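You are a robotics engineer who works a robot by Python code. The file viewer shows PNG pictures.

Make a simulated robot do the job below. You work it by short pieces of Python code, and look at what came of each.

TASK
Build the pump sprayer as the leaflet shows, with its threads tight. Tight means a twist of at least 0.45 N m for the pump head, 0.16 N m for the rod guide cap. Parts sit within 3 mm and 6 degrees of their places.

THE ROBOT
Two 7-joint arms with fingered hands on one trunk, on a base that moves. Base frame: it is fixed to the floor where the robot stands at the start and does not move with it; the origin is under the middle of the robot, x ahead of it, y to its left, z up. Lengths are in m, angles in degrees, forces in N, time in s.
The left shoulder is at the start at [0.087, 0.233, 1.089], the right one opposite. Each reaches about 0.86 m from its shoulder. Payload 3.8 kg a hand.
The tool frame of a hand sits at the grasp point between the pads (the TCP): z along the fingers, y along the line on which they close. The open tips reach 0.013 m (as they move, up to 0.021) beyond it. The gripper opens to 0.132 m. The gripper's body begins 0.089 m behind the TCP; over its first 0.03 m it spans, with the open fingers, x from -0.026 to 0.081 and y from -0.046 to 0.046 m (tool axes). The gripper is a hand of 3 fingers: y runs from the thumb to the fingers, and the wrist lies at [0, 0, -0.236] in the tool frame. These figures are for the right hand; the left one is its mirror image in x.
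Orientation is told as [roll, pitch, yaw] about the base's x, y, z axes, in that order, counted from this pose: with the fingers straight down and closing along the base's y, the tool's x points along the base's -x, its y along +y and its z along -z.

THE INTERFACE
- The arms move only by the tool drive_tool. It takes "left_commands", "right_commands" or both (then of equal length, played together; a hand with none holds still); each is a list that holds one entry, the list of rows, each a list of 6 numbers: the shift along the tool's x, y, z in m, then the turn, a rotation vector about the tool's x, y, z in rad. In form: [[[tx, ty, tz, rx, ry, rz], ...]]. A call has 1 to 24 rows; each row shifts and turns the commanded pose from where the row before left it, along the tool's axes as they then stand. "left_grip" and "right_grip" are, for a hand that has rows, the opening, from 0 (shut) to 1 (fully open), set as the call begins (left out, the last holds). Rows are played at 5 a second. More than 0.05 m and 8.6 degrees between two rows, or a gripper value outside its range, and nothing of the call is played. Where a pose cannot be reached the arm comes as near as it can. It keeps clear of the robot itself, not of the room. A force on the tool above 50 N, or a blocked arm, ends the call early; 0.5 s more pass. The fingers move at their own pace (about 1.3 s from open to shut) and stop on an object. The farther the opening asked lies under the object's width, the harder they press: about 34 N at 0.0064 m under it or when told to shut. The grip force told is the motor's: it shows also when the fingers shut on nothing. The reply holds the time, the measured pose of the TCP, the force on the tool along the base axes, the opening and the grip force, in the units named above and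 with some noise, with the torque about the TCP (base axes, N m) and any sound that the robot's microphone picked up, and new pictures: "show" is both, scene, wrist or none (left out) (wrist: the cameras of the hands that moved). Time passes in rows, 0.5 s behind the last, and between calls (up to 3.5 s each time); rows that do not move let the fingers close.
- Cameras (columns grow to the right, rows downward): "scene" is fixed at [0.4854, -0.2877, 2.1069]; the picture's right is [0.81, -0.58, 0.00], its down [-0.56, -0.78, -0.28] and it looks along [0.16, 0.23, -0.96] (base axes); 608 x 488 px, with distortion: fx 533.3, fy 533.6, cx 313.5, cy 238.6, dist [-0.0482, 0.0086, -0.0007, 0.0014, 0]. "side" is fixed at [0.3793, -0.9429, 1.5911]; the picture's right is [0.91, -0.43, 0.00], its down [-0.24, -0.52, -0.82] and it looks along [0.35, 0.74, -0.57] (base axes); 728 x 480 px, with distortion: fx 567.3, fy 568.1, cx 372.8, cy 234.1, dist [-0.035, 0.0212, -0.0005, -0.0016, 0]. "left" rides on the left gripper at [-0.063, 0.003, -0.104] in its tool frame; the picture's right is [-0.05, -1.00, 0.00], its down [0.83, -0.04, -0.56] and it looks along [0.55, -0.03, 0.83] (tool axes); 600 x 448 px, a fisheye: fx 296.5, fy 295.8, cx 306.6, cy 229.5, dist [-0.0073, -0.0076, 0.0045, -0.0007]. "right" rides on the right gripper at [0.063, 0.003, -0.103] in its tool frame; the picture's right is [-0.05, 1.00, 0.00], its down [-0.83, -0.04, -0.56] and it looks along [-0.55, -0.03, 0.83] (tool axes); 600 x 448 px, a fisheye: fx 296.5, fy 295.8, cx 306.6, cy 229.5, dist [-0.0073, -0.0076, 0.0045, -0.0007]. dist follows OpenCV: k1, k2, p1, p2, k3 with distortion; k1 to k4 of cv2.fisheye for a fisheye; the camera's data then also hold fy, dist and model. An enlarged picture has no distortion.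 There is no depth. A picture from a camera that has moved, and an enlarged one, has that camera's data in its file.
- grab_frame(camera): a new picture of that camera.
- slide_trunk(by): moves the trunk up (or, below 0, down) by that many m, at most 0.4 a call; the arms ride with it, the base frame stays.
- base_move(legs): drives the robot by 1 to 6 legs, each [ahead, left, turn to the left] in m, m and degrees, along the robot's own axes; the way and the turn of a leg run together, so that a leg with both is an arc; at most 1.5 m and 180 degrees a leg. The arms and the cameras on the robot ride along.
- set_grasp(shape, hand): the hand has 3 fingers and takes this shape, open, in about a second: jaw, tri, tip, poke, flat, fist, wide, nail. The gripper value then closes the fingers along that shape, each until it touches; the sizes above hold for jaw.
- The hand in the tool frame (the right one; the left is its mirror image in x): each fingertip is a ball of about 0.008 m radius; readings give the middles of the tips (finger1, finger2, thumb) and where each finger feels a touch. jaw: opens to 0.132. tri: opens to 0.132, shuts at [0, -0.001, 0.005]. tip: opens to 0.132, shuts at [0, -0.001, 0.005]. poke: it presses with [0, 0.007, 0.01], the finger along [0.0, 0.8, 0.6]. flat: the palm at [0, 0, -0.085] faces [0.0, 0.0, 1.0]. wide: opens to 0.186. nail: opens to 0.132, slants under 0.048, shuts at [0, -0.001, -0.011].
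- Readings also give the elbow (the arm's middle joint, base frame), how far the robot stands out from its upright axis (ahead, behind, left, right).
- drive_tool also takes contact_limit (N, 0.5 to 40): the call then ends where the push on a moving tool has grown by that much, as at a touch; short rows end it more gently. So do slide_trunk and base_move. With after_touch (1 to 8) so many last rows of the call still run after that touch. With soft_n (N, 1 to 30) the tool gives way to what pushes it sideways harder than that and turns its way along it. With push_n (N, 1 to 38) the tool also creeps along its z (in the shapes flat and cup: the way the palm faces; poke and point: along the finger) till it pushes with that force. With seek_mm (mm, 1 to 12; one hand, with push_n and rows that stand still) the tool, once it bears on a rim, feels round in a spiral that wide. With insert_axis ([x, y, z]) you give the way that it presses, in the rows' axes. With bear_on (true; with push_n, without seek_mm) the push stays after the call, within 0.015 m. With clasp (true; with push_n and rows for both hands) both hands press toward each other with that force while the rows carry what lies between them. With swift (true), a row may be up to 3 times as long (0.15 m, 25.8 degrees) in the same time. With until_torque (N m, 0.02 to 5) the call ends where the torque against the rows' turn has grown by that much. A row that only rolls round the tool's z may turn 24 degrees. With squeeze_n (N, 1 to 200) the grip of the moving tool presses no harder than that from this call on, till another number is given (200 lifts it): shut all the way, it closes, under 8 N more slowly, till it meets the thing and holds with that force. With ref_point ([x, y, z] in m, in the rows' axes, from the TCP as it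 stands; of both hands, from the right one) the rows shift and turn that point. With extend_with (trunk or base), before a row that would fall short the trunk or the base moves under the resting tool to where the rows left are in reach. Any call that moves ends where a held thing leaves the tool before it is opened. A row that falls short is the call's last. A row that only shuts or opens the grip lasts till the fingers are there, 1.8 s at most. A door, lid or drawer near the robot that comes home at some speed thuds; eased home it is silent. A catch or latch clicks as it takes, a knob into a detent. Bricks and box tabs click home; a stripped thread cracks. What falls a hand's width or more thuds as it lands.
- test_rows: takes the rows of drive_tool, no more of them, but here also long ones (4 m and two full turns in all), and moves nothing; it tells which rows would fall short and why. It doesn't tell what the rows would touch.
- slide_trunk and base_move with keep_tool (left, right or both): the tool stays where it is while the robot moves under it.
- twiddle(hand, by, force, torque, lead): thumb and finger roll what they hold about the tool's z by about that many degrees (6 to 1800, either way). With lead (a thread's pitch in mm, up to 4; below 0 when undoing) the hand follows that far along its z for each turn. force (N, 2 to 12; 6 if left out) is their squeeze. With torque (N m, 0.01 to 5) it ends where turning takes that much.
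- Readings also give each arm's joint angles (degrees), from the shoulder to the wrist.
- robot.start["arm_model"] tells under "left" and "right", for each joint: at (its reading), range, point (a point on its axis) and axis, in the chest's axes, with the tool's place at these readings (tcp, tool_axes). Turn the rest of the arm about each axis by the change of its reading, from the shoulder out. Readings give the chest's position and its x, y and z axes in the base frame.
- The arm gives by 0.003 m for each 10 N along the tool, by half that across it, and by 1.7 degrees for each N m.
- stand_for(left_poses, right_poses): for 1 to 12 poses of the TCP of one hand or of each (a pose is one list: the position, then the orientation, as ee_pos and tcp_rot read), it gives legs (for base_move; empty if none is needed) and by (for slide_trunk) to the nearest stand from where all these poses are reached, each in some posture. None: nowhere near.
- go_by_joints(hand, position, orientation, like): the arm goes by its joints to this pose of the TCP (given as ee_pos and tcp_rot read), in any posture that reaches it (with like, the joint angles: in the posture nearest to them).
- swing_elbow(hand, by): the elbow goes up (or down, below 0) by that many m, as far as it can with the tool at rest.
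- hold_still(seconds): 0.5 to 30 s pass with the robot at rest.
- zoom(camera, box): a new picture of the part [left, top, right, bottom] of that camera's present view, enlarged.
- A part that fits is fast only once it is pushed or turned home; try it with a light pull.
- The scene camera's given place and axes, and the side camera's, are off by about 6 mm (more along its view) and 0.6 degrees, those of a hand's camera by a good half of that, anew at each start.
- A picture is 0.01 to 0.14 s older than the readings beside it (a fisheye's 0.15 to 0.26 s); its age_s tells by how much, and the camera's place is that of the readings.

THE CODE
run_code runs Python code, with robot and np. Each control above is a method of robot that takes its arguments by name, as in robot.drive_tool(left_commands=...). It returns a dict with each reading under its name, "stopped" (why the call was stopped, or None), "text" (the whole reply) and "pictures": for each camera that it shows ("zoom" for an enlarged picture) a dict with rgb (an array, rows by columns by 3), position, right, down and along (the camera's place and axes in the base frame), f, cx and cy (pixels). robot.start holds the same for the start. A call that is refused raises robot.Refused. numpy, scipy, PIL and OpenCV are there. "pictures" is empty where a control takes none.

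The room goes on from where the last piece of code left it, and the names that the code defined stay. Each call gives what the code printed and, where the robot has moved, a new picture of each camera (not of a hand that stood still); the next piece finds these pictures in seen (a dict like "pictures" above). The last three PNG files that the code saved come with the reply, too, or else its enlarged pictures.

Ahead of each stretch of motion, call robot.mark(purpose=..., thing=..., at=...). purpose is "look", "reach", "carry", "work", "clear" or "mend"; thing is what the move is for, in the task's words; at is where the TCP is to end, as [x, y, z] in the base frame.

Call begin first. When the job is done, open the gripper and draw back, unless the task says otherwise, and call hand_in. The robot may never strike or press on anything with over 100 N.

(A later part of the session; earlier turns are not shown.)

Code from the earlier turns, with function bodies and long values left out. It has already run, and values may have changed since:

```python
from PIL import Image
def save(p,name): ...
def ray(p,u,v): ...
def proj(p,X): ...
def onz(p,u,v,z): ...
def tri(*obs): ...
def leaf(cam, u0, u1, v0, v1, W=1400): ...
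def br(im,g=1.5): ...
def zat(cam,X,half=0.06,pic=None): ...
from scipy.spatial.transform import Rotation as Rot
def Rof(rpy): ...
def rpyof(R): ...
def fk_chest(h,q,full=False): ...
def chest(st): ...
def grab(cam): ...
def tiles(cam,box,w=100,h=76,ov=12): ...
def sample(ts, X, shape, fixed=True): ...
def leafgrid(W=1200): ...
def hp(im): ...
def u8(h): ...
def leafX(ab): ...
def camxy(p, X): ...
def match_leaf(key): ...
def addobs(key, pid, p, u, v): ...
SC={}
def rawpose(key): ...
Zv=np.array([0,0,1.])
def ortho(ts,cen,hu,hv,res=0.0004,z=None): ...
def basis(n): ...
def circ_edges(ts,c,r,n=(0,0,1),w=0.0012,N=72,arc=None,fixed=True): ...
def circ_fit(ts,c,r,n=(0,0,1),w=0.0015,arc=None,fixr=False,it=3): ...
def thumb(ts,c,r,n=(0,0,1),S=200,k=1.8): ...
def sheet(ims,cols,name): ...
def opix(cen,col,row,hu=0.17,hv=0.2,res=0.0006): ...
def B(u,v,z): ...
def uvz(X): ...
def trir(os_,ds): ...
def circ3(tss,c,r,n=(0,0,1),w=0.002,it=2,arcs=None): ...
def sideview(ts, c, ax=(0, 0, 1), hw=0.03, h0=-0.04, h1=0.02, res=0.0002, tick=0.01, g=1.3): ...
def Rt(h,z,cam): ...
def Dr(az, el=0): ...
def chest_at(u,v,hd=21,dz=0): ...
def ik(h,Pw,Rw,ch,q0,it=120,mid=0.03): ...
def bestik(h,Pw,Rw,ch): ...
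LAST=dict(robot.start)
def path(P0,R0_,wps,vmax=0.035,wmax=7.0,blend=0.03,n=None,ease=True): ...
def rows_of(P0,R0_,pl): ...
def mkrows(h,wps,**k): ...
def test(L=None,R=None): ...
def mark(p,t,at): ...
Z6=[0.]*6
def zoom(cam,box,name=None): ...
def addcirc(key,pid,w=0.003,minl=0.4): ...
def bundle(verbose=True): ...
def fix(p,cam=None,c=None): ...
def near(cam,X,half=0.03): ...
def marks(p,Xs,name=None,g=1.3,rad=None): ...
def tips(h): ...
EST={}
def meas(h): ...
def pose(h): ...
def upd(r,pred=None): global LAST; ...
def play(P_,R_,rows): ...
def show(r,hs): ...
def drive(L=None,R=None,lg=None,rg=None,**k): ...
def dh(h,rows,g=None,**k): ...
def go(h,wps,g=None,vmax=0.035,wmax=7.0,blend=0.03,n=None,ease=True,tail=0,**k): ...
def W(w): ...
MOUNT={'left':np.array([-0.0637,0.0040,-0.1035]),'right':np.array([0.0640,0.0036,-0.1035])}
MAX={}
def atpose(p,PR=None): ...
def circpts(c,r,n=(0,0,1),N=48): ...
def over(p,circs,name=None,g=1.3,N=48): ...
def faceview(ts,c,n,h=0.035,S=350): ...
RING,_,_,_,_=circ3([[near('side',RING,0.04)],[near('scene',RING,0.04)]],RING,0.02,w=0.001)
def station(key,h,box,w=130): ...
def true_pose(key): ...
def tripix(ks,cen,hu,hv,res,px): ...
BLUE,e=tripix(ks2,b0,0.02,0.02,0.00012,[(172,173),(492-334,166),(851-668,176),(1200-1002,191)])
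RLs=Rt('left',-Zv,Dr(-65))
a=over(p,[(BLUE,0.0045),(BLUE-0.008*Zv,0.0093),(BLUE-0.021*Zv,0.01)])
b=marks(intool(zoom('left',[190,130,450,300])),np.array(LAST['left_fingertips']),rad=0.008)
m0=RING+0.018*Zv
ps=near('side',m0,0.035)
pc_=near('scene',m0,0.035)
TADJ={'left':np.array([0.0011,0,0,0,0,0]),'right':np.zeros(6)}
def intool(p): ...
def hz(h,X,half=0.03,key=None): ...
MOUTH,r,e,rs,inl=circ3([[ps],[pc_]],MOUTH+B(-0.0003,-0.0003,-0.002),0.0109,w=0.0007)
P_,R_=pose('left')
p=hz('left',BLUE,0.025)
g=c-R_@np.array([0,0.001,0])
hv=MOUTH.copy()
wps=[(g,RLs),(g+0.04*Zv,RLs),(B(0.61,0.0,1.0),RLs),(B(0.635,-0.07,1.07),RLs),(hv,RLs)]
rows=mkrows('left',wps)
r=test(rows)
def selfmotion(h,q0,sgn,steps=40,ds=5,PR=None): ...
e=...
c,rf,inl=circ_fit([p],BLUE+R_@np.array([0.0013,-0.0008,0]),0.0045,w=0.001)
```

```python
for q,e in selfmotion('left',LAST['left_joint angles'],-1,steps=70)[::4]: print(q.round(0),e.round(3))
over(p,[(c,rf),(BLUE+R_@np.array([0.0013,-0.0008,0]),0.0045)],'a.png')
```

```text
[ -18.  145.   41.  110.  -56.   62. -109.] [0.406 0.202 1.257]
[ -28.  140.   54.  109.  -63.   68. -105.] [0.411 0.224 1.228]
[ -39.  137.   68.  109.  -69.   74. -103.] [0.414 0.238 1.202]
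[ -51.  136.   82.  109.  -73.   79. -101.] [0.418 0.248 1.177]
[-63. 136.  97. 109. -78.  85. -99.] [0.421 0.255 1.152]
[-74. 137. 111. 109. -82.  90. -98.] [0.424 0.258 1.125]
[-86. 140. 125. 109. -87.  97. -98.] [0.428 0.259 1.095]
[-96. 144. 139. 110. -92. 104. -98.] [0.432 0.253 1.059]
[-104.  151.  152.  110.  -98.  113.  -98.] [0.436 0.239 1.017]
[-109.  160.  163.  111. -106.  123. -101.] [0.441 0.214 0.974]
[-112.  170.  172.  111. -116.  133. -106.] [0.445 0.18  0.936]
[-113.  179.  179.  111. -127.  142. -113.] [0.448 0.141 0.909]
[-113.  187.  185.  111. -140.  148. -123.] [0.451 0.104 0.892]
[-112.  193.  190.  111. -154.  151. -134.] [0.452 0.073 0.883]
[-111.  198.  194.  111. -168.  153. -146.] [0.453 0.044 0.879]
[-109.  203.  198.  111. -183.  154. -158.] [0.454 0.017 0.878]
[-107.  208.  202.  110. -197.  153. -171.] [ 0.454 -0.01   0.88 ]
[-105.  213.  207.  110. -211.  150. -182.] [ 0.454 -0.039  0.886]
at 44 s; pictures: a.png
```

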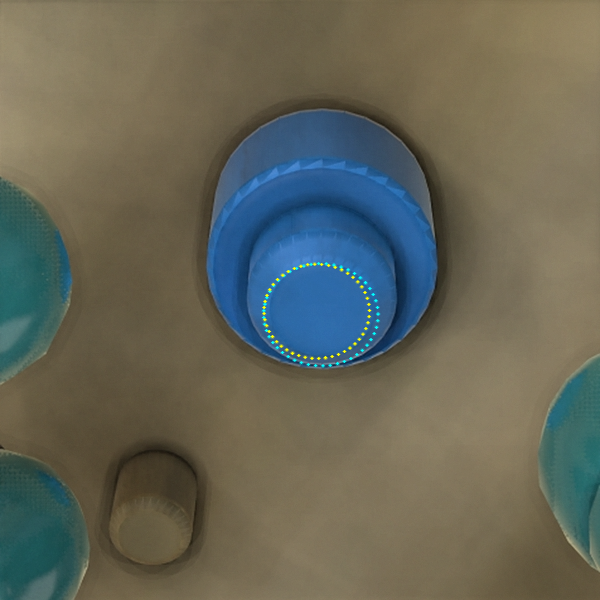

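```python
ch=chest(LAST)
def jpath(h,qa,qb,n=11):
    c,Rc=chest(LAST)
    for t in np.linspace(0,1,n):
        q=np.array(qa)*(1-t)+np.array(qb)*t; P_,A,pts,ax=fk_chest(h,q,True)
        print(round(t,2),q.round(0),'tcp',uvz(c+Rc@P_).round(3),'z',uvz(Rc@A[:,2]).round(2),'wr',uvz(c+Rc@pts[5]).round(2),'el',uvz(c+Rc@pts[3]).round(2))
qa=LAST['left_joint angles']
qb,e,mg,el=ik('left',hv,RLs,ch,[135,57,-78,88,-66,100,-90]); print(qb,e,mg); jpath('left',qa,qb)
qc,e,mg,el=ik('left',B(0.6,0.03,0.93),RLs,ch,[110,80,-75,110,-80,80,-100]); print(qc,e,mg); jpath('left',qa,qc)
```

```text
[142.0219  54.7695 -84.0862  87.5506 -61.9981  98.0808 -90.3034] 1.6141525148083254e-16 16.919161575490463
0.0 [ -16.  146.   38.  110.  -54.   60. -111.] tcp [0.612 0.026 0.894] z [-0. -0. -1.] wr [0.61 0.03 1.13] el [0.41 0.2  1.26]
0.1 [   0.  137.   26.  108.  -55.   64. -109.] tcp [0.634 0.097 0.95 ] z [ 0.12 -0.02 -0.99] wr [0.61 0.1  1.18] el [0.35 0.24 1.27]
0.2 [  16.  128.   13.  105.  -56.   68. -107.] tcp [0.637 0.149 0.982] z [ 0.2  -0.09 -0.98] wr [0.59 0.17 1.21] el [0.31 0.28 1.25]
0.3 [  32.  119.    1.  103.  -57.   72. -105.] tcp [0.636 0.175 0.988] z [ 0.23 -0.2  -0.95] wr [0.58 0.22 1.21] el [0.29 0.31 1.21]
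0.4 [  47.  110.  -11.  101.  -57.   75. -103.] tcp [0.643 0.17  0.979] z [ 0.23 -0.33 -0.92] wr [0.59 0.25 1.2 ] el [0.3  0.32 1.16]
0.5 [  63.  100.  -23.   99.  -58.   79. -101.] tcp [0.656 0.136 0.97 ] z [ 0.18 -0.45 -0.88] wr [0.61 0.24 1.18] el [0.33 0.33 1.12]
0.6 [ 79.  91. -35.  96. -59.  83. -98.] tcp [0.671 0.08  0.968] z [ 0.09 -0.51 -0.85] wr [0.65 0.2  1.17] el [0.38 0.31 1.1 ]
0.7 [ 95.  82. -48.  94. -60.  87. -96.] tcp [0.679 0.014 0.978] z [-0.02 -0.5  -0.86] wr [0.68 0.13 1.18] el [0.44 0.28 1.1 ]
0.8 [110.  73. -60.  92. -60.  91. -94.] tcp [ 0.678 -0.05   0.998] z [-0.09 -0.41 -0.91] wr [0.7  0.05 1.21] el [0.48 0.23 1.13]
0.9 [126.  64. -72.  90. -61.  94. -92.] tcp [ 0.67  -0.102  1.026] z [-0.09 -0.23 -0.97] wr [ 0.69 -0.05  1.25] el [0.51 0.18 1.18]
1.0 [142.  55. -84.  88. -62.  98. -90.] tcp [ 0.659 -0.137  1.062] z [-0.  0. -1.] wr [ 0.66 -0.14  1.3 ] el [0.51 0.12 1.24]
[118.8327  86.2849 -78.0192 119.5939 -73.9418  88.8708 -95.0626] 2.605747035716856e-16 24.406149944643033
0.0 [ -16.  146.   38.  110.  -54.   60. -111.] tcp [0.612 0.026 0.894] z [-0. -0. -1.] wr [0.61 0.03 1.13] el [0.41 0.2  1.26]
0.1 [  -2.  140.   26.  111.  -56.   63. -109.] tcp [0.618 0.087 0.93 ] z [ 0.07  0.03 -1.  ] wr [0.6  0.08 1.17] el [0.36 0.22 1.27]
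0.2 [  11.  134.   15.  112.  -58.   66. -108.] tcp [0.612 0.133 0.953] z [ 0.12  0.03 -0.99] wr [0.58 0.13 1.19] el [0.33 0.25 1.27]
0.3 [  25.  128.    3.  113.  -60.   69. -106.] tcp [0.602 0.163 0.959] z [ 0.14 -0.   -0.99] wr [0.57 0.16 1.19] el [0.3  0.28 1.25]
0.4 [  38.  122.   -9.  114.  -62.   72. -104.] tcp [0.594 0.175 0.954] z [ 0.14 -0.06 -0.99] wr [0.56 0.19 1.19] el [0.28 0.3  1.22]
0.5 [  52.  116.  -20.  115.  -64.   75. -103.] tcp [0.59  0.169 0.941] z [ 0.13 -0.12 -0.98] wr [0.56 0.2  1.17] el [0.29 0.32 1.19]
0.6 [  65.  110.  -32.  116.  -66.   77. -101.] tcp [0.591 0.148 0.928] z [ 0.1  -0.17 -0.98] wr [0.57 0.19 1.16] el [0.3  0.32 1.16]
0.7 [  79.  104.  -43.  117.  -68.   80. -100.] tcp [0.594 0.118 0.919] z [ 0.05 -0.2  -0.98] wr [0.58 0.16 1.15] el [0.33 0.32 1.14]
0.8 [ 92.  98. -55. 118. -70.  83. -98.] tcp [0.597 0.084 0.916] z [ 0.01 -0.18 -0.98] wr [0.59 0.13 1.15] el [0.36 0.31 1.14]
0.9 [105.  92. -66. 119. -72.  86. -97.] tcp [0.599 0.053 0.92 ] z [-0.01 -0.11 -0.99] wr [0.6  0.08 1.15] el [0.4  0.3  1.14]
1.0 [119.  86. -78. 120. -74.  89. -95.] tcp [0.6  0.03 0.93] z [-0.  0. -1.] wr [0.6  0.03 1.17] el [0.43 0.27 1.16]
at 44 s; pictures: none, as the robot has not moved
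```

```python
P_,R_=pose('left')
g=P_+R_@np.array([0.0014,-0.0028,0]); g[2]=0.8634
mark('reach','blue valve',g)
go('left',[(g+0.012*Zv,RLs),(g,RLs)],vmax=0.012,blend=0.004)
dh('left',[Z6],0,squeeze_n=8); print(LAST['left_fingertips'])
```

```text
left t 45.4 uvz [0.6096 0.0258 0.8636] rot [0.3, 0.0, -43.8] F [-0.6  0.6 -0.1] M [0.04 0.02 0.  ] w 0.0333 g 0.1 q [-24.0, 143.9, 43.8, 111.5, -62.1, 59.0, -105.7]
left t 46.7 uvz [0.6097 0.0259 0.8634] rot [0.3, 0.0, -43.8] F [ 0.5  0.1 -0.1] M [ 0.02 -0.01 -0.02] w 0.0123 g 7.7 q [-24.0, 143.9, 43.7, 111.5, -62.1, 58.9, -105.7]
  | left_mean force: [0.19, -0.25, 0.31]
  | left_touch: [[-0.0071, 0.0106, 0.0051], [0.0074, 0.0072, 0.0058], [0.0, -0.0077, 0.0039]]
  | right_mean force: [0.19, 0.08, 0.01]
[[-0.0118, 0.0145, 0.0057], [0.012, 0.0108, 0.005], [-0.0002, -0.0146, 0.0042]]
at 47 s; pictures: scene, left, side
```

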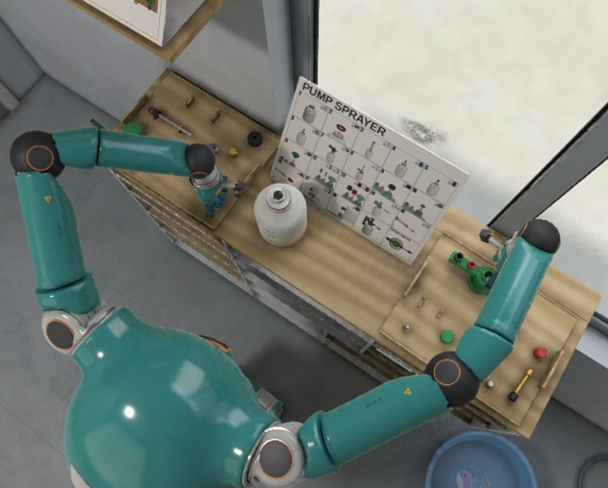

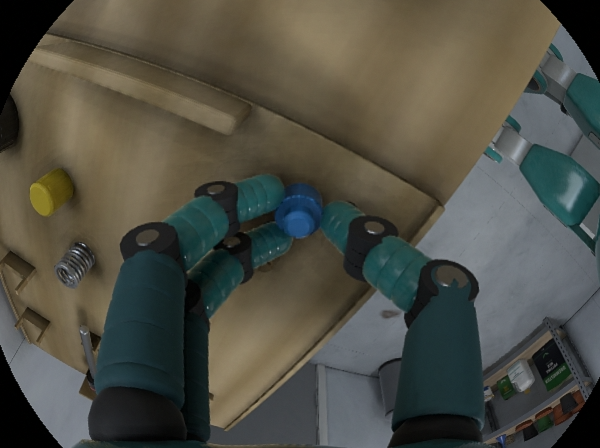

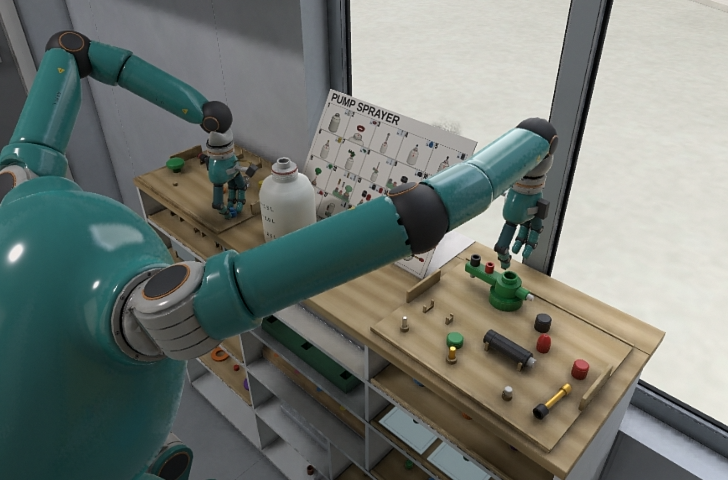

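```python
P_,R_=pose('left'); hv=MOUTH.copy(); hv[2]=1.085
mark('carry','blue valve',hv)
up=B(0.605,0.045,0.965)
rows=mkrows('left',[(P_+0.03*Zv,None,0.02),(up,None)]); r=test(rows)
if 'every row' in r['text']: dh('left',rows)
qb,e,mg,el=ik('left',hv,RLs,chest(LAST),[135,57,-78,88,-66,100,-90]); print(qb,e,mg); jpath('left',LAST['left_joint angles'],qb,21)
```

```text
every row is in reach
left fingertips at the last pose, as now bent (base frame): [[0.568, 0.261, 0.96], [0.548, 0.275, 0.96], [0.539, 0.248, 0.961]]
left t 48.1 uvz [0.6052 0.0455 0.9658] rot [0.3, -0.1, -43.8] F [-0.6 -0.7  0.2] M [-0.02 -0.02 -0.03] w 0.0123 g 8.2 q [-15.5, 136.1, 50.9, 107.7, -57.4, 77.5, -109.8]
  | left_touch: [[-0.0064, 0.0108, 0.0046], [0.0074, 0.0076, 0.0057], [0.001, -0.0079, 0.0041]]
[144.0909  54.0986 -84.3752  84.4919 -60.5817 100.1605 -91.7324] 2.1170900170016325e-16 14.839505299300626
0.0 [ -16.  136.   51.  108.  -57.   78. -110.] tcp [0.605 0.046 0.966] z [ 0.01 -0.   -1.  ] wr [0.6  0.05 1.2 ] el [0.38 0.24 1.25]
0.05 [  -8.  132.   44.  107.  -58.   79. -109.] tcp [0.612 0.079 0.987] z [ 0.06 -0.02 -1.  ] wr [0.6  0.08 1.22] el [0.35 0.25 1.25]
0.1 [   0.  128.   37.  105.  -58.   80. -108.] tcp [0.615 0.109 1.003] z [ 0.1  -0.04 -0.99] wr [0.59 0.12 1.24] el [0.33 0.27 1.24]
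0.15 [   8.  124.   31.  104.  -58.   81. -107.] tcp [0.616 0.134 1.014] z [ 0.13 -0.08 -0.99] wr [0.58 0.15 1.25] el [0.32 0.28 1.23]
0.2 [  16.  120.   24.  103.  -58.   82. -106.] tcp [0.616 0.153 1.019] z [ 0.16 -0.13 -0.98] wr [0.58 0.18 1.25] el [0.3  0.3  1.22]
0.25 [  24.  116.   17.  102.  -58.   83. -105.] tcp [0.617 0.166 1.019] z [ 0.18 -0.19 -0.97] wr [0.57 0.21 1.25] el [0.3  0.31 1.2 ]
0.3 [  32.  111.   10.  101.  -58.   84. -104.] tcp [0.619 0.172 1.016] z [ 0.19 -0.25 -0.95] wr [0.58 0.23 1.24] el [0.3  0.32 1.18]
0.35 [  40.  107.    4.  100.  -59.   85. -103.] tcp [0.623 0.171 1.01 ] z [ 0.18 -0.32 -0.93] wr [0.58 0.25 1.23] el [0.3  0.33 1.16]
0.4 [  48.  103.   -3.   98.  -59.   87. -103.] tcp [0.63  0.162 1.004] z [ 0.17 -0.38 -0.91] wr [0.59 0.25 1.22] el [0.31 0.33 1.14]
0.45 [  56.   99.  -10.   97.  -59.   88. -102.] tcp [0.638 0.147 0.998] z [ 0.15 -0.43 -0.89] wr [0.6  0.25 1.21] el [0.33 0.33 1.12]
0.5 [  64.   95.  -17.   96.  -59.   89. -101.] tcp [0.647 0.126 0.993] z [ 0.12 -0.48 -0.87] wr [0.62 0.24 1.2 ] el [0.35 0.32 1.11]
0.55 [  72.   91.  -24.   95.  -59.   90. -100.] tcp [0.656 0.1   0.992] z [ 0.07 -0.51 -0.86] wr [0.64 0.22 1.19] el [0.37 0.32 1.1 ]
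0.6 [ 80.  87. -30.  94. -59.  91. -99.] tcp [0.664 0.07  0.993] z [ 0.03 -0.53 -0.85] wr [0.66 0.19 1.19] el [0.4  0.3  1.09]
0.65 [ 88.  83. -37.  93. -59.  92. -98.] tcp [0.67  0.038 0.997] z [-0.02 -0.52 -0.85] wr [0.68 0.16 1.2 ] el [0.42 0.29 1.1 ]
0.7 [ 96.  79. -44.  91. -60.  93. -97.] tcp [0.674 0.006 1.004] z [-0.07 -0.5  -0.86] wr [0.69 0.12 1.21] el [0.45 0.27 1.1 ]
0.75 [104.  75. -51.  90. -60.  94. -96.] tcp [ 0.675 -0.026  1.013] z [-0.1  -0.46 -0.88] wr [0.7  0.08 1.22] el [0.47 0.25 1.12]
0.8 [112.  70. -57.  89. -60.  96. -95.] tcp [ 0.674 -0.056  1.023] z [-0.12 -0.39 -0.91] wr [0.7  0.04 1.24] el [0.49 0.22 1.14]
0.85 [120.  66. -64.  88. -60.  97. -94.] tcp [ 0.671 -0.082  1.036] z [-0.12 -0.31 -0.94] wr [ 0.7  -0.01  1.26] el [0.5  0.2  1.16]
0.9 [128.  62. -71.  87. -60.  98. -94.] tcp [ 0.667 -0.105  1.05 ] z [-0.1  -0.22 -0.97] wr [ 0.69 -0.05  1.28] el [0.51 0.17 1.19]
0.95 [136.  58. -78.  86. -60.  99. -93.] tcp [ 0.663 -0.123  1.066] z [-0.06 -0.11 -0.99] wr [ 0.68 -0.1   1.3 ] el [0.51 0.14 1.22]
1.0 [144.  54. -84.  84. -61. 100. -92.] tcp [ 0.659 -0.137  1.085] z [ 0. -0. -1.] wr [ 0.66 -0.14  1.32] el [0.51 0.11 1.25]
at 48 s; pictures: scene, left, side
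```

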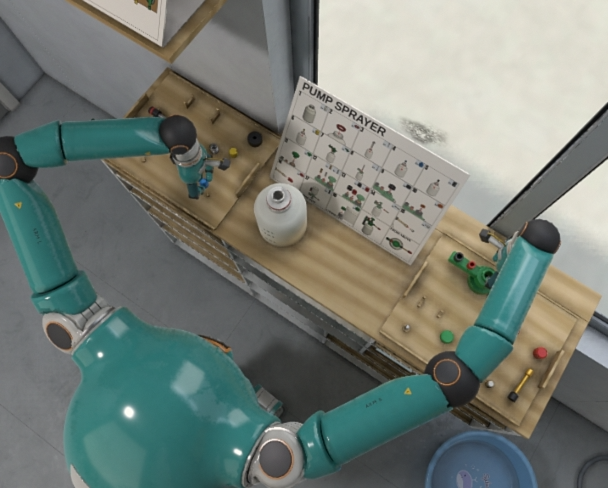

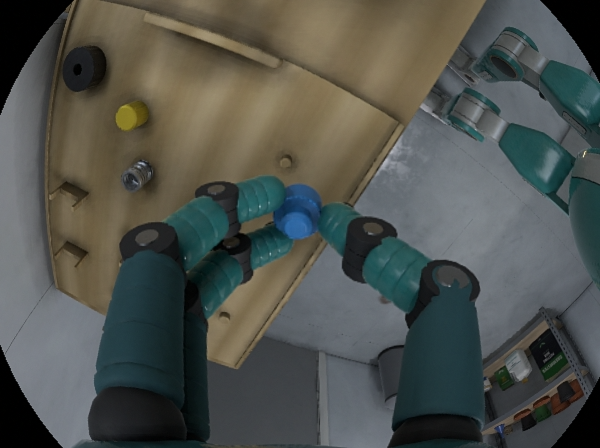

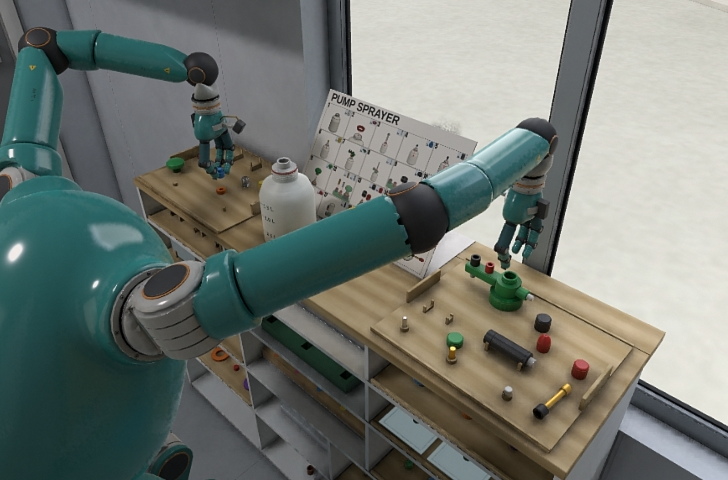

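```python
def gbj(h,Pw,Rw,like):
    EST.pop(h,None)
    r=upd(robot.go_by_joints(hand=h,position=[float(x) for x in Pw],orientation=[float(x) for x in rpyof(Rw)],like=[float(x) for x in like])); show(r,[h]); return r
mid=B(0.652,-0.10,1.09)
qb,e,mg,el=ik('left',mid,RLs,chest(LAST),[135,57,-78,88,-66,100,-90])
gbj('left',mid,RLs,qb)
offb=np.array([-0.0018,0.0022,0])
hv=MOUTH-RLs@offb; hv[2]=1.062
if np.linalg.norm(pose('left')[0]-mid)<0.005: go('left',[(hv+0.012*Zv,RLs),(hv,RLs,0.012)],vmax=0.025,blend=0.008,tail=1)
```

```text
Traceback (most recent call last):
  File "code57", line 7, in <module>
    gbj('left',mid,RLs,qb)
    ~~~^^^^^^^^^^^^^^^^^^^
  File "code57", line 4, in gbj
    r=upd(robot.go_by_joints(hand=h,position=[float(x) for x in Pw],orientation=[float(x) for x in rpyof(Rw)],like=[float(x) for x in like])); show(r,[h]); return r
          ~~~~~~~~~~~~~~~~~~^^^^^^^^^^^^^^^^^^^^^^^^^^^^^^^^^^^^^^^^^^^^^^^^^^^^^^^^^^^^^^^^^^^^^^^^^^^^^^^^^^^^^^^^^^^^^^^^^^^^^^^^^^^^^^^^
Refused: it found no way there; nothing moved
at 48 s; pictures: scene, side
```

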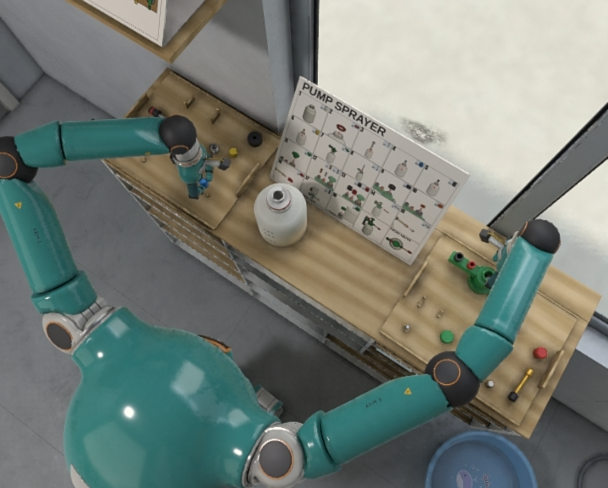

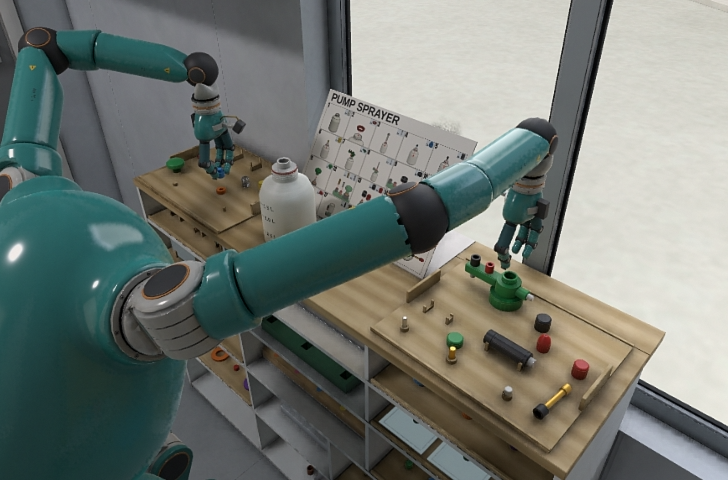

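```python
P_,R_=pose('left')
pl=hz('left',MOUTH+0.015*Zv,0.03); ps=near('side',MOUTH+0.012*Zv,0.03); pc_=near('scene',MOUTH+0.012*Zv,0.03)
b0=P_+R_@np.array([-0.0018,0.0022,-0.0053])
a=over(pl,[(b0,0.0045),(b0-0.0074*Zv,0.0093),(MOUTH,0.0109),(MOUTH+0.001*Zv,0.014)])
Image.fromarray(a).save('a.png')
Image.fromarray(sideview([ps],MOUTH,hw=0.025,h0=-0.015,h1=0.04,res=0.0001,tick=0.005)).save('b.png')
over(pc_,[(b0,0.0045),(b0-0.0074*Zv,0.0093),(MOUTH,0.0109)],'c.png')
```

```text
at 48 s; pictures: a.png, b.png, c.png
```

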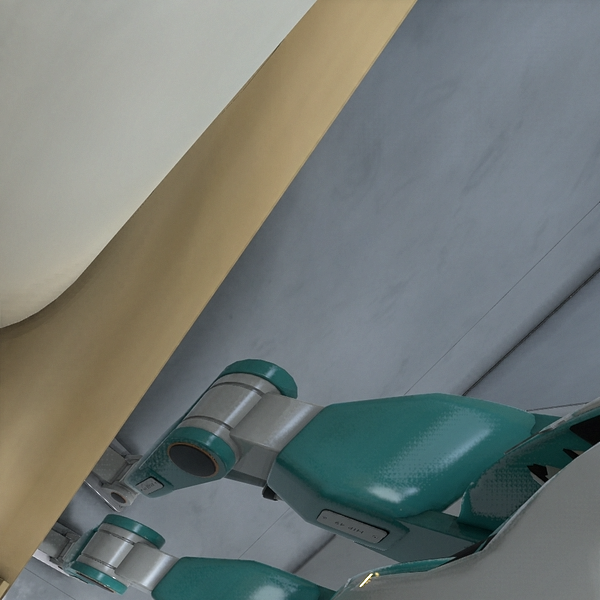

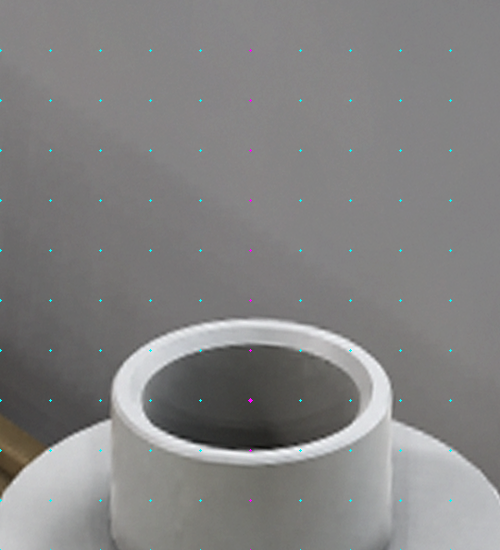

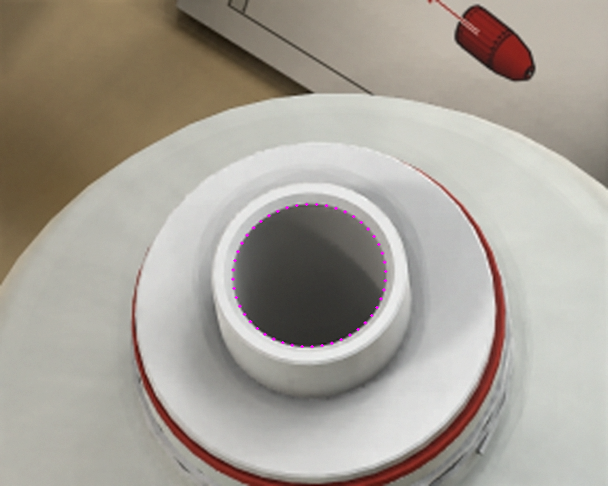

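```python
P_,R_=pose('left'); offb=np.array([-0.0018,0.0022,0]); hv=MOUTH-RLs@offb; hv[2]=1.062
def short(t): return t.split('\n')[0][:230]
for name,w in (('direct',[]),('v.12',[(B(0.58,0.12,1.0),RLs)]),('v.17',[(B(0.58,0.17,1.0),RLs)]),('back',[(B(0.52,0.08,1.02),RLs)]),('back2',[(B(0.52,0.15,1.02),RLs)]),('tilt',[(B(0.62,0.08,1.0),Rt('left',Dr(-90,-60),Dr(-65)))]),('tilt2',[(B(0.62,0.0,1.02),Rt('left',Dr(-90,-50),Dr(-65)))])):
    rows=mkrows('left',w+[(B(0.63,-0.06,1.07),RLs),(hv+0.012*Zv,RLs)],vmax=0.04,wmax=8)
    r=robot.test_rows(left_commands=[rows]); print(name,len(rows),short(r['text']))
print(r.keys())
```

```text
direct 7 left hand would fall short: row 4, 5, 6, 7 (row 4: joint 2 at its end (1 is at the shoulder); short by 0.017 m and 0.0 degrees; another posture of the arm reaches the last pose; with extend_with the robot looks for a place from wh
v.12 11 left hand would fall short: row 8, 9, 10, 11 (row 8: joint 2 at its end (1 is at the shoulder); short by 0.017 m and 0.0 degrees; another posture of the arm reaches the last pose; with extend_with the robot looks for a place from 
v.17 13 left hand would fall short: row 10, 11, 12, 13 (row 10: joint 2 at its end (1 is at the shoulder); short by 0.014 m and 0.0 degrees; another posture of the arm reaches the last pose; with extend_with the robot looks for a place fr
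back 11 left hand would fall short: row 8, 9, 10, 11 (row 8: joint 2 at its end (1 is at the shoulder); short by 0.013 m and 0.0 degrees; another posture of the arm reaches the last pose; with extend_with the robot looks for a place from 
back2 13 left hand would fall short: row 10, 11, 12, 13 (row 10: joint 2 at its end (1 is at the shoulder); short by 0.009 m and 0.0 degrees; another posture of the arm reaches the last pose; with extend_with the robot looks for a place fr
tilt 11 left hand would fall short: row 9, 10, 11 (row 9: joint 2 at its end (1 is at the shoulder); short by 0.039 m and 4.0 degrees; another posture of the arm reaches the last pose; with extend_with the robot looks for a place from whi
tilt2 14 left hand would fall short: row 11, 12, 13, 14 (row 11: joint 2 at its end (1 is at the shoulder); short by 0.007 m and 3.0 degrees; another posture of the arm reaches the last pose; with extend_with the robot looks for a place fr
dict_keys(['stopped', 'text', 'left hand would fall short', 'left fingertips at the last pose, as now bent (base frame)', 'pictures'])
at 48 s; pictures: scene, side
```

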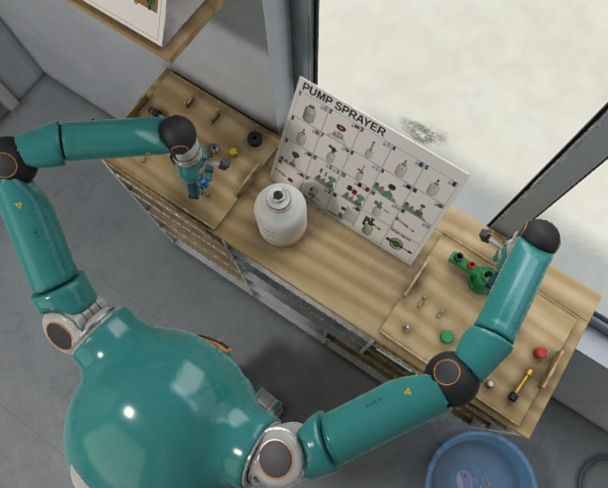

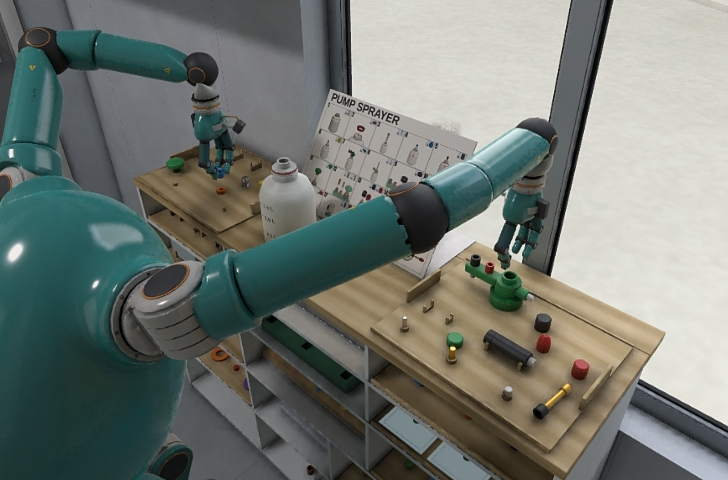

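```python
mark('carry','blue valve',hv)
done=False
for mid in (B(0.61,-0.04,1.06),B(0.60,0.0,1.03),B(0.59,0.045,1.0)):
    qb,e,mg,el=ik('left',mid,RLs,chest(LAST),[125,70,-75,100,-70,95,-95]); print(uvz(mid),qb.round(0),mg); jpath('left',LAST['left_joint angles'],qb,6)
    try:
        gbj('left',mid,RLs,qb); done=True; break
    except robot.Refused as ex: print('refused',ex)
```

```text
[ 0.61 -0.04  1.06] [139.  74. -80. 105. -61. 100. -91.] 14.760666888560436
0.0 [ -16.  136.   51.  108.  -57.   78. -110.] tcp [0.605 0.046 0.966] z [ 0.01 -0.   -1.  ] wr [0.6  0.05 1.2 ] el [0.38 0.24 1.25]
0.2 [  15.  124.   25.  107.  -58.   82. -106.] tcp [0.602 0.136 1.015] z [ 0.12 -0.06 -0.99] wr [0.57 0.15 1.25] el [0.31 0.29 1.23]
0.4 [  46.  111.   -1.  107.  -59.   87. -102.] tcp [0.598 0.153 1.012] z [ 0.14 -0.23 -0.96] wr [0.56 0.21 1.24] el [0.3  0.32 1.18]
0.6 [ 77.  99. -28. 106. -60.  91. -98.] tcp [0.612 0.099 1.002] z [ 0.06 -0.35 -0.93] wr [0.6  0.18 1.22] el [0.35 0.32 1.13]
0.8 [108.  86. -54. 106. -60.  96. -94.] tcp [0.618 0.016 1.019] z [-0.04 -0.29 -0.96] wr [0.63 0.08 1.24] el [0.42 0.28 1.15]
1.0 [139.  74. -80. 105. -61. 100. -91.] tcp [ 0.61 -0.04  1.06] z [ 0. -0. -1.] wr [ 0.61 -0.04  1.3 ] el [0.46 0.21 1.23]
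refused it found no way there; nothing moved
[ 0.6  -0.    1.03] [134.  81. -79. 112. -64.  99. -93.] 16.363884679185162
0.0 [ -16.  136.   51.  108.  -57.   78. -110.] tcp [0.605 0.046 0.966] z [ 0.01 -0.   -1.  ] wr [0.6  0.05 1.2 ] el [0.38 0.24 1.25]
0.2 [  14.  125.   25.  108.  -59.   82. -106.] tcp [0.598 0.133 1.01 ] z [ 0.11 -0.02 -0.99] wr [0.57 0.14 1.24] el [0.31 0.28 1.24]
0.4 [  44.  114.   -1.  109.  -60.   86. -103.] tcp [0.589 0.157 1.007] z [ 0.13 -0.15 -0.98] wr [0.56 0.19 1.24] el [0.29 0.32 1.19]
0.6 [  74.  103.  -27.  110.  -61.   90. -100.] tcp [0.597 0.117 0.993] z [ 0.07 -0.27 -0.96] wr [0.58 0.18 1.22] el [0.33 0.32 1.15]
0.8 [104.  92. -53. 111. -63.  94. -97.] tcp [0.603 0.049 0.999] z [-0.01 -0.23 -0.97] wr [0.61 0.1  1.23] el [0.39 0.3  1.15]
1.0 [134.  81. -79. 112. -64.  99. -93.] tcp [0.6  0.   1.03] z [ 0. -0. -1.] wr [0.6  0.   1.27] el [0.44 0.24 1.21]
refused it found no way there; nothing moved
[0.59  0.045 1.   ] [127.  89. -76. 116. -67.  97. -98.] 17.929202698211483
0.0 [ -16.  136.   51.  108.  -57.   78. -110.] tcp [0.605 0.046 0.966] z [ 0.01 -0.   -1.  ] wr [0.6  0.05 1.2 ] el [0.38 0.24 1.25]
0.2 [  13.  127.   25.  109.  -59.   81. -107.] tcp [0.596 0.131 1.005] z [ 0.1   0.01 -1.  ] wr [0.57 0.13 1.24] el [0.31 0.28 1.25]
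0.4 [  41.  117.    0.  111.  -61.   85. -105.] tcp [0.582 0.163 1.003] z [ 0.12 -0.07 -0.99] wr [0.56 0.18 1.24] el [0.29 0.31 1.21]
0.6 [  70.  108.  -25.  113.  -63.   89. -103.] tcp [0.583 0.141 0.986] z [ 0.08 -0.17 -0.98] wr [0.57 0.18 1.22] el [0.31 0.32 1.16]
0.8 [  98.   99.  -51.  115.  -65.   93. -100.] tcp [0.589 0.089 0.982] z [ 0.01 -0.17 -0.99] wr [0.59 0.13 1.21] el [0.36 0.31 1.15]
1.0 [127.  89. -76. 116. -67.  97. -98.] tcp [0.59  0.045 1.   ] z [ 0. -0. -1.] wr [0.59 0.05 1.24] el [0.41 0.28 1.19]
refused it found no way there; nothing moved
at 48 s; pictures: scene, side
```

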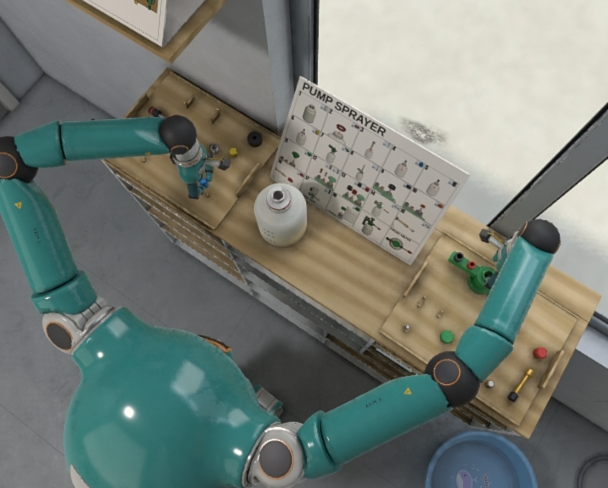

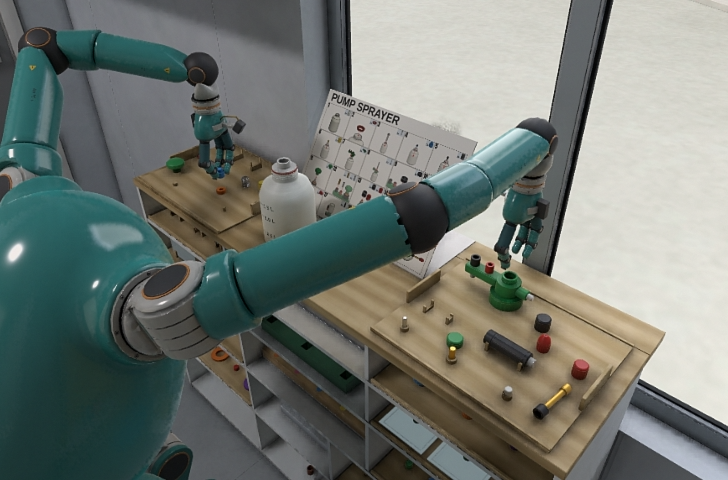

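```python
qa=LAST['left_joint angles']; ch=chest(LAST)
for X in (B(0.58,0.15,0.97),B(0.56,0.2,0.97),B(0.58,0.25,0.97),B(0.5,0.15,0.97),B(0.52,0.2,0.97)):
    q,e,mg,el=ik('left',X,RLs,ch,qa,mid=0); print(uvz(X),q.round(0),uvz(el).round(3))
    for sg in (1,-1):
        print('  ',[(tuple(int(x) for x in q[:3]),round(float(e[2]),2)) for q,e in selfmotion('left',q,sg,steps=42)[::6]])
```

```text
[0.58 0.15 0.97] [ -10.  119.   47.  108.  -65.   88. -120.] [0.321 0.3   1.202]
   [((-6, 119, 43), 1.2), ((11, 124, 21), 1.23), ((19, 137, 3), 1.29), ((18, 152, -7), 1.33), ((14, 165, -15), 1.36), ((9, 177, -23), 1.36), ((2, 189, -32), 1.35)]
   [((-12, 118, 50), 1.2), ((-32, 117, 72), 1.19), ((-53, 116, 93), 1.18), ((-73, 117, 115), 1.16), ((-93, 119, 137), 1.15), ((-111, 124, 159), 1.12), ((-118, 138, 177), 1.05)]
[0.56 0.2  0.97] [  -6.  109.   47.  108.  -70.   96. -125.] [0.292 0.325 1.164]
   [((-2, 108, 43), 1.16), ((19, 107, 23), 1.15), ((39, 97, 10), 1.11), ((50, 80, 14), 1.03), ((58, 63, 21), 0.96), ((65, 50, 27), 0.93), ((69, 43, 31), 0.92)]
   [((-9, 109, 50), 1.16), ((-31, 109, 71), 1.17), ((-52, 109, 91), 1.17), ((-74, 109, 112), 1.17), ((-95, 108, 133), 1.18), ((-117, 107, 153), 1.18), ((-138, 100, 168), 1.22)]
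[0.58 0.25 0.97] [  -8.  109.   45.   98.  -72.   96. -135.] [0.293 0.324 1.165]
   [((-3, 109, 41), 1.16), ((17, 108, 21), 1.16), ((37, 98, 9), 1.11), ((48, 82, 15), 1.03), ((56, 67, 22), 0.98), ((63, 55, 28), 0.95), ((68, 48, 32), 0.93)]
   [((-11, 109, 48), 1.17), ((-32, 109, 69), 1.17), ((-53, 109, 90), 1.17), ((-75, 109, 111), 1.17), ((-96, 109, 132), 1.17), ((-118, 108, 152), 1.18), ((-140, 103, 169), 1.21)]
[0.5  0.15 0.97] [  -0.  103.   50.  125.  -68.  101. -110.] [0.276 0.336 1.138]
   [((3, 102, 46), 1.13), ((25, 96, 29), 1.1), ((43, 82, 21), 1.03), ((55, 65, 22), 0.96), ((64, 48, 27), 0.92), ((69, 39, 30), 0.91), ((71, 36, 32), 0.91)]
   [((-3, 103, 53), 1.14), ((-26, 104, 72), 1.16), ((-48, 104, 92), 1.17), ((-70, 104, 112), 1.18), ((-93, 102, 132), 1.2), ((-115, 96, 149), 1.23), ((-133, 83, 158), 1.3)]
[0.52 0.2  0.97] [  -2.  100.   50.  116.  -72.  104. -120.] [0.268 0.34  1.126]
   [((1, 99, 46), 1.12), ((24, 92, 31), 1.08), ((41, 78, 26), 1.01), ((54, 61, 28), 0.95), ((64, 47, 33), 0.92), ((68, 42, 35), 0.91), ((69, 40, 36), 0.91)]
   [((-5, 100, 52), 1.13), ((-28, 102, 71), 1.15), ((-50, 102, 91), 1.16), ((-72, 102, 111), 1.18), ((-95, 100, 130), 1.2), ((-117, 94, 146), 1.24), ((-136, 81, 153), 1.3)]
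at 48 s; pictures: none, as the robot has not moved
```

```python
mark('mend','blue valve',B(0.57,0.16,0.98))
done=False
for mid,seed in ((B(0.58,0.10,0.99),[80,100,-35,110,-65,90,-105]),(B(0.57,0.16,0.98),[65,103,-20,110,-68,90,-115])):
    qb,e,mg,el=ik('left',mid,RLs,chest(LAST),seed,mid=0); print(uvz(mid),qb.round(0),mg); jpath('left',LAST['left_joint angles'],qb,6)
    try:
        gbj('left',mid,RLs,qb); done=True; break
    except robot.Refused as ex: print('refused',ex)
```

```text
[0.58 0.1  0.99] [  90.   92.  -35.  116.  -72.  108. -103.] 7.15399311628515
0.0 [ -16.  136.   51.  108.  -57.   78. -110.] tcp [0.605 0.046 0.966] z [ 0.01 -0.   -1.  ] wr [0.6  0.05 1.2 ] el [0.38 0.24 1.25]
0.2 [   6.  127.   34.  109.  -60.   84. -108.] tcp [0.593 0.121 1.002] z [ 0.07  0.04 -1.  ] wr [0.58 0.11 1.24] el [0.32 0.27 1.24]
0.4 [  27.  118.   17.  111.  -63.   90. -107.] tcp [0.576 0.162 1.009] z [ 0.08  0.01 -1.  ] wr [0.56 0.16 1.24] el [0.3  0.3  1.21]
0.6 [  48.  109.   -1.  113.  -66.   96. -105.] tcp [0.567 0.167 0.997] z [ 0.06 -0.05 -1.  ] wr [0.55 0.18 1.23] el [0.3  0.32 1.17]
0.8 [  69.  100.  -18.  115.  -69.  102. -104.] tcp [0.571 0.141 0.986] z [ 0.02 -0.07 -1.  ] wr [0.57 0.16 1.22] el [0.33 0.32 1.13]
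1.0 [  90.   92.  -35.  116.  -72.  108. -103.] tcp [0.58 0.1  0.99] z [ 0. -0. -1.] wr [0.58 0.1  1.23] el [0.39 0.31 1.13]
refused it found no way there; nothing moved
[0.57 0.16 0.98] [  70.  101.  -21.  114.  -71.  104. -115.] 11.458575526268632
0.0 [ -16.  136.   51.  108.  -57.   78. -110.] tcp [0.605 0.046 0.966] z [ 0.01 -0.   -1.  ] wr [0.6  0.05 1.2 ] el [0.38 0.24 1.25]
0.2 [   2.  129.   37.  109.  -60.   83. -111.] tcp [0.597 0.113 0.996] z [ 0.06  0.05 -1.  ] wr [0.58 0.1  1.23] el [0.33 0.26 1.25]
0.4 [  19.  122.   22.  110.  -63.   88. -112.] tcp [0.581 0.159 1.007] z [ 0.08  0.06 -1.  ] wr [0.56 0.15 1.24] el [0.3  0.29 1.23]
0.6 [  36.  115.    8.  112.  -66.   93. -113.] tcp [0.569 0.181 1.002] z [ 0.06  0.03 -1.  ] wr [0.55 0.17 1.24] el [0.29 0.31 1.2 ]
0.8 [  53.  108.   -7.  113.  -69.   98. -114.] tcp [0.565 0.179 0.989] z [ 0.03 -0.   -1.  ] wr [0.56 0.18 1.23] el [0.3  0.32 1.16]
1.0 [  70.  101.  -21.  114.  -71.  104. -115.] tcp [0.57 0.16 0.98] z [ 0. -0. -1.] wr [0.57 0.16 1.22] el [0.33 0.32 1.14]
refused it found no way there; nothing moved
at 48 s; pictures: scene, side
```

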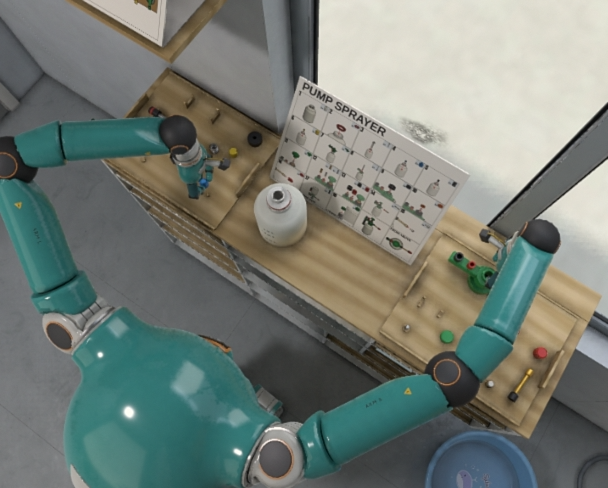

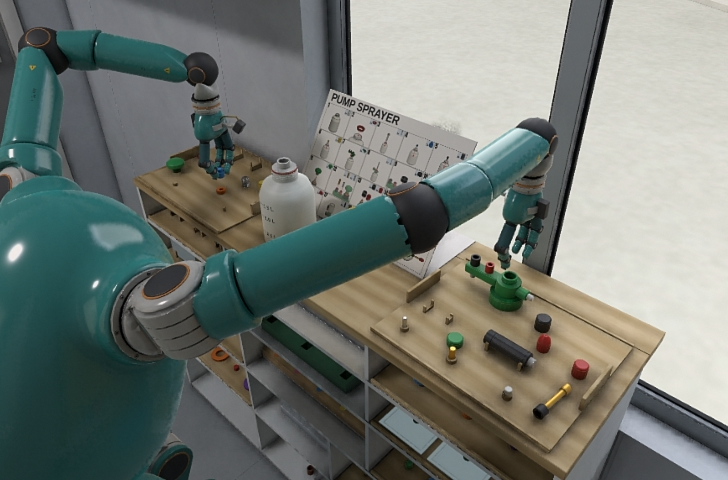

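```python
for name,w in (('a',[(B(0.54,0.22,0.97),RLs)]),('b',[(B(0.52,0.26,0.95),RLs)]),('c',[(B(0.46,0.15,0.97),RLs)]),('d',[(B(0.47,0.2,1.05),RLs)]),('e',[(B(0.55,0.2,1.06),RLs)]),('f',[(B(0.54,0.12,1.03),Rt('left',Dr(-90,-60),Dr(-65)))]),('g',[(B(0.54,0.05,1.05),Rt('left',Dr(-65,-45),Zv))]),('h',[(B(0.6,0.12,1.05),Rt('left',Dr(-45,-50),Zv))]),('i',[(B(0.6,0.0,1.08),Rt('left',Dr(-55,-30),Zv))])):
    rows=mkrows('left',w+[(B(0.63,-0.06,1.07),RLs),(hv+0.012*Zv,RLs)],vmax=0.04,wmax=8)
    r=robot.test_rows(left_commands=[rows]); print(name,len(rows),short(r['text'])[:130])
```

```text
a 16 left hand would fall short: row 13, 14, 15, 16 (row 13: joint 2 at its end (1 is at the shoulder); short by 0.012 m and 0.0 degree
b 18 left hand would fall short: row 15, 16, 17, 18 (row 15: joint 2 at its end (1 is at the shoulder); short by 0.009 m and 0.0 degree
c 15 left hand would fall short: row 12, 13, 14, 15 (row 12: joint 2 at its end (1 is at the shoulder); short by 0.009 m and 0.0 degree
d 17 left hand would fall short: row 14, 15, 16, 17 (row 14: joint 2 at its end (1 is at the shoulder); short by 0.012 m and 1.0 degree
e 15 left hand would fall short: row 12, 13, 14, 15 (row 12: joint 2 at its end (1 is at the shoulder); short by 0.014 m and 0.0 degree
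f 12 left hand would fall short: row 10, 11, 12 (row 10: joint 2 at its end (1 is at the shoulder); short by 0.038 m and 3.0 degrees; a
g 15 left hand would fall short: row 12, 13, 14, 15 (row 12: joint 2 at its end (1 is at the shoulder); short by 0.005 m and 1.0 degree
h 15 left hand would fall short: row 12, 13, 14, 15 (row 12: joint 2 at its end (1 is at the shoulder); short by 0.004 m and 1.0 degree
i 19 left hand would fall short: row 16, 17, 18, 19 (row 16: joint 2 at its end (1 is at the shoulder); short by 0.004 m and 2.0 degree
at 48 s; pictures: scene, side
```

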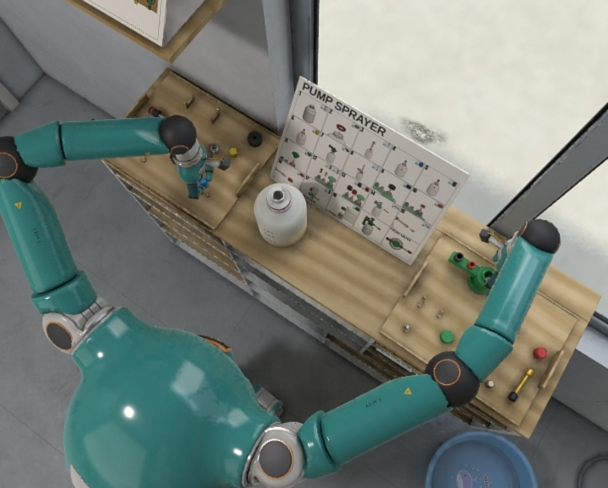

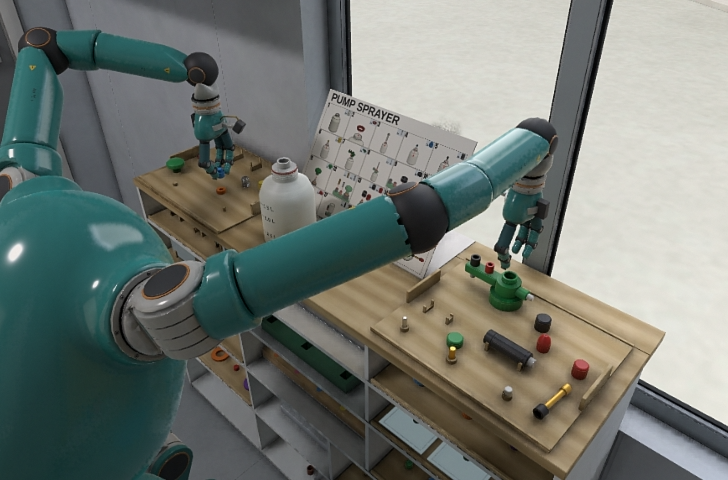

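```python
for X,Rx in ((B(0.55,0.2,0.92),RLs),(B(0.6,0.17,0.94),Rt('left',Dr(-30,-65),Dr(-65))),(B(0.6,0.13,0.96),Rt('left',Dr(-50,-60),Dr(-65))),(B(0.6,0.08,0.99),Rt('left',Dr(-55,-45),Zv))):
    q,e,mg,el=ik('left',X,Rx,ch,qa,mid=0); print(uvz(X),q.round(0),uvz(el).round(3))
    for q,e in selfmotion('left',q,1,steps=31)[::5]: print('    ',q.round(0),e.round(2))
```

```text
[0.55 0.2  0.92] [ -10.  106.   44.  114.  -74.   90. -123.] [0.282 0.332 1.148]
     [  -6.  105.   41.  114.  -75.   91. -123.] [0.28 0.33 1.15]
     [  13.  102.   25.  115.  -76.   95. -122.] [0.29 0.34 1.12]
     [  29.   92.   17.  116.  -82.  106. -120.] [0.3  0.34 1.07]
     [  39.   78.   18.  117.  -90.  122. -119.] [0.33 0.33 1.  ]
     [  47.   64.   22.  117. -100.  138. -120.] [0.37 0.29 0.94]
     [  53.   52.   27.  118. -113.  151. -127.] [0.4  0.25 0.9 ]
     [  58.   43.   31.  118. -129.  160. -139.] [0.43 0.21 0.88]
[0.6  0.17 0.94] [  -9.   95.   48.  119.  -79.   74. -127.] [0.247 0.346 1.103]
     [  -5.   94.   46.  119.  -80.   75. -126.] [0.25 0.35 1.1 ]
     [  13.   87.   35.  120.  -85.   85. -125.] [0.26 0.35 1.05]
     [  28.   75.   31.  121.  -91.  100. -124.] [0.29 0.33 0.98]
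     [  39.   62.   32.  121.  -99.  116. -126.] [0.34 0.3  0.93]
     [  49.   50.   36.  122. -109.  131. -130.] [0.38 0.25 0.89]
     [  58.   40.   40.  122. -122.  144. -139.] [0.43 0.2  0.87]
     [  64.   32.   45.  123. -138.  152. -153.] [0.46 0.15 0.87]
[0.6  0.13 0.96] [ -10.   98.   50.  116.  -67.   70. -128.] [0.255 0.343 1.117]
     [  -6.   97.   47.  116.  -67.   71. -128.] [0.26 0.34 1.11]
     [  12.   91.   35.  117.  -72.   79. -125.] [0.27 0.35 1.07]
     [  28.   81.   29.  118.  -79.   92. -121.] [0.3  0.34 1.01]
     [  39.   68.   29.  119.  -86.  107. -119.] [0.34 0.31 0.95]
     [  50.   54.   33.  119.  -95.  124. -119.] [0.38 0.26 0.9 ]
     [  59.   42.   38.  120. -105.  139. -123.] [0.43 0.21 0.88]
     [  67.   33.   44.  120. -118.  152. -131.] [0.47 0.15 0.88]
[0.6  0.08 0.99] [ -10.   94.   51.  121.  -60.   59. -117.] [0.241 0.347 1.1  ]
     [  -7.   93.   49.  121.  -61.   60. -116.] [0.24 0.35 1.09]
     [  11.   86.   38.  122.  -67.   69. -111.] [0.26 0.35 1.05]
     [  26.   75.   33.  122.  -74.   82. -106.] [0.29 0.33 0.98]
     [  39.   63.   33.  123.  -81.   98. -103.] [0.33 0.3  0.93]
     [  49.   50.   37.  124.  -88.  115. -101.] [0.38 0.25 0.89]
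     [  60.   37.   42.  124.  -96.  131. -102.] [0.44 0.19 0.87]
     [  70.   27.   49.  125. -106.  147. -106.] [0.48 0.12 0.87]
at 48 s; pictures: none, as the robot has not moved
```

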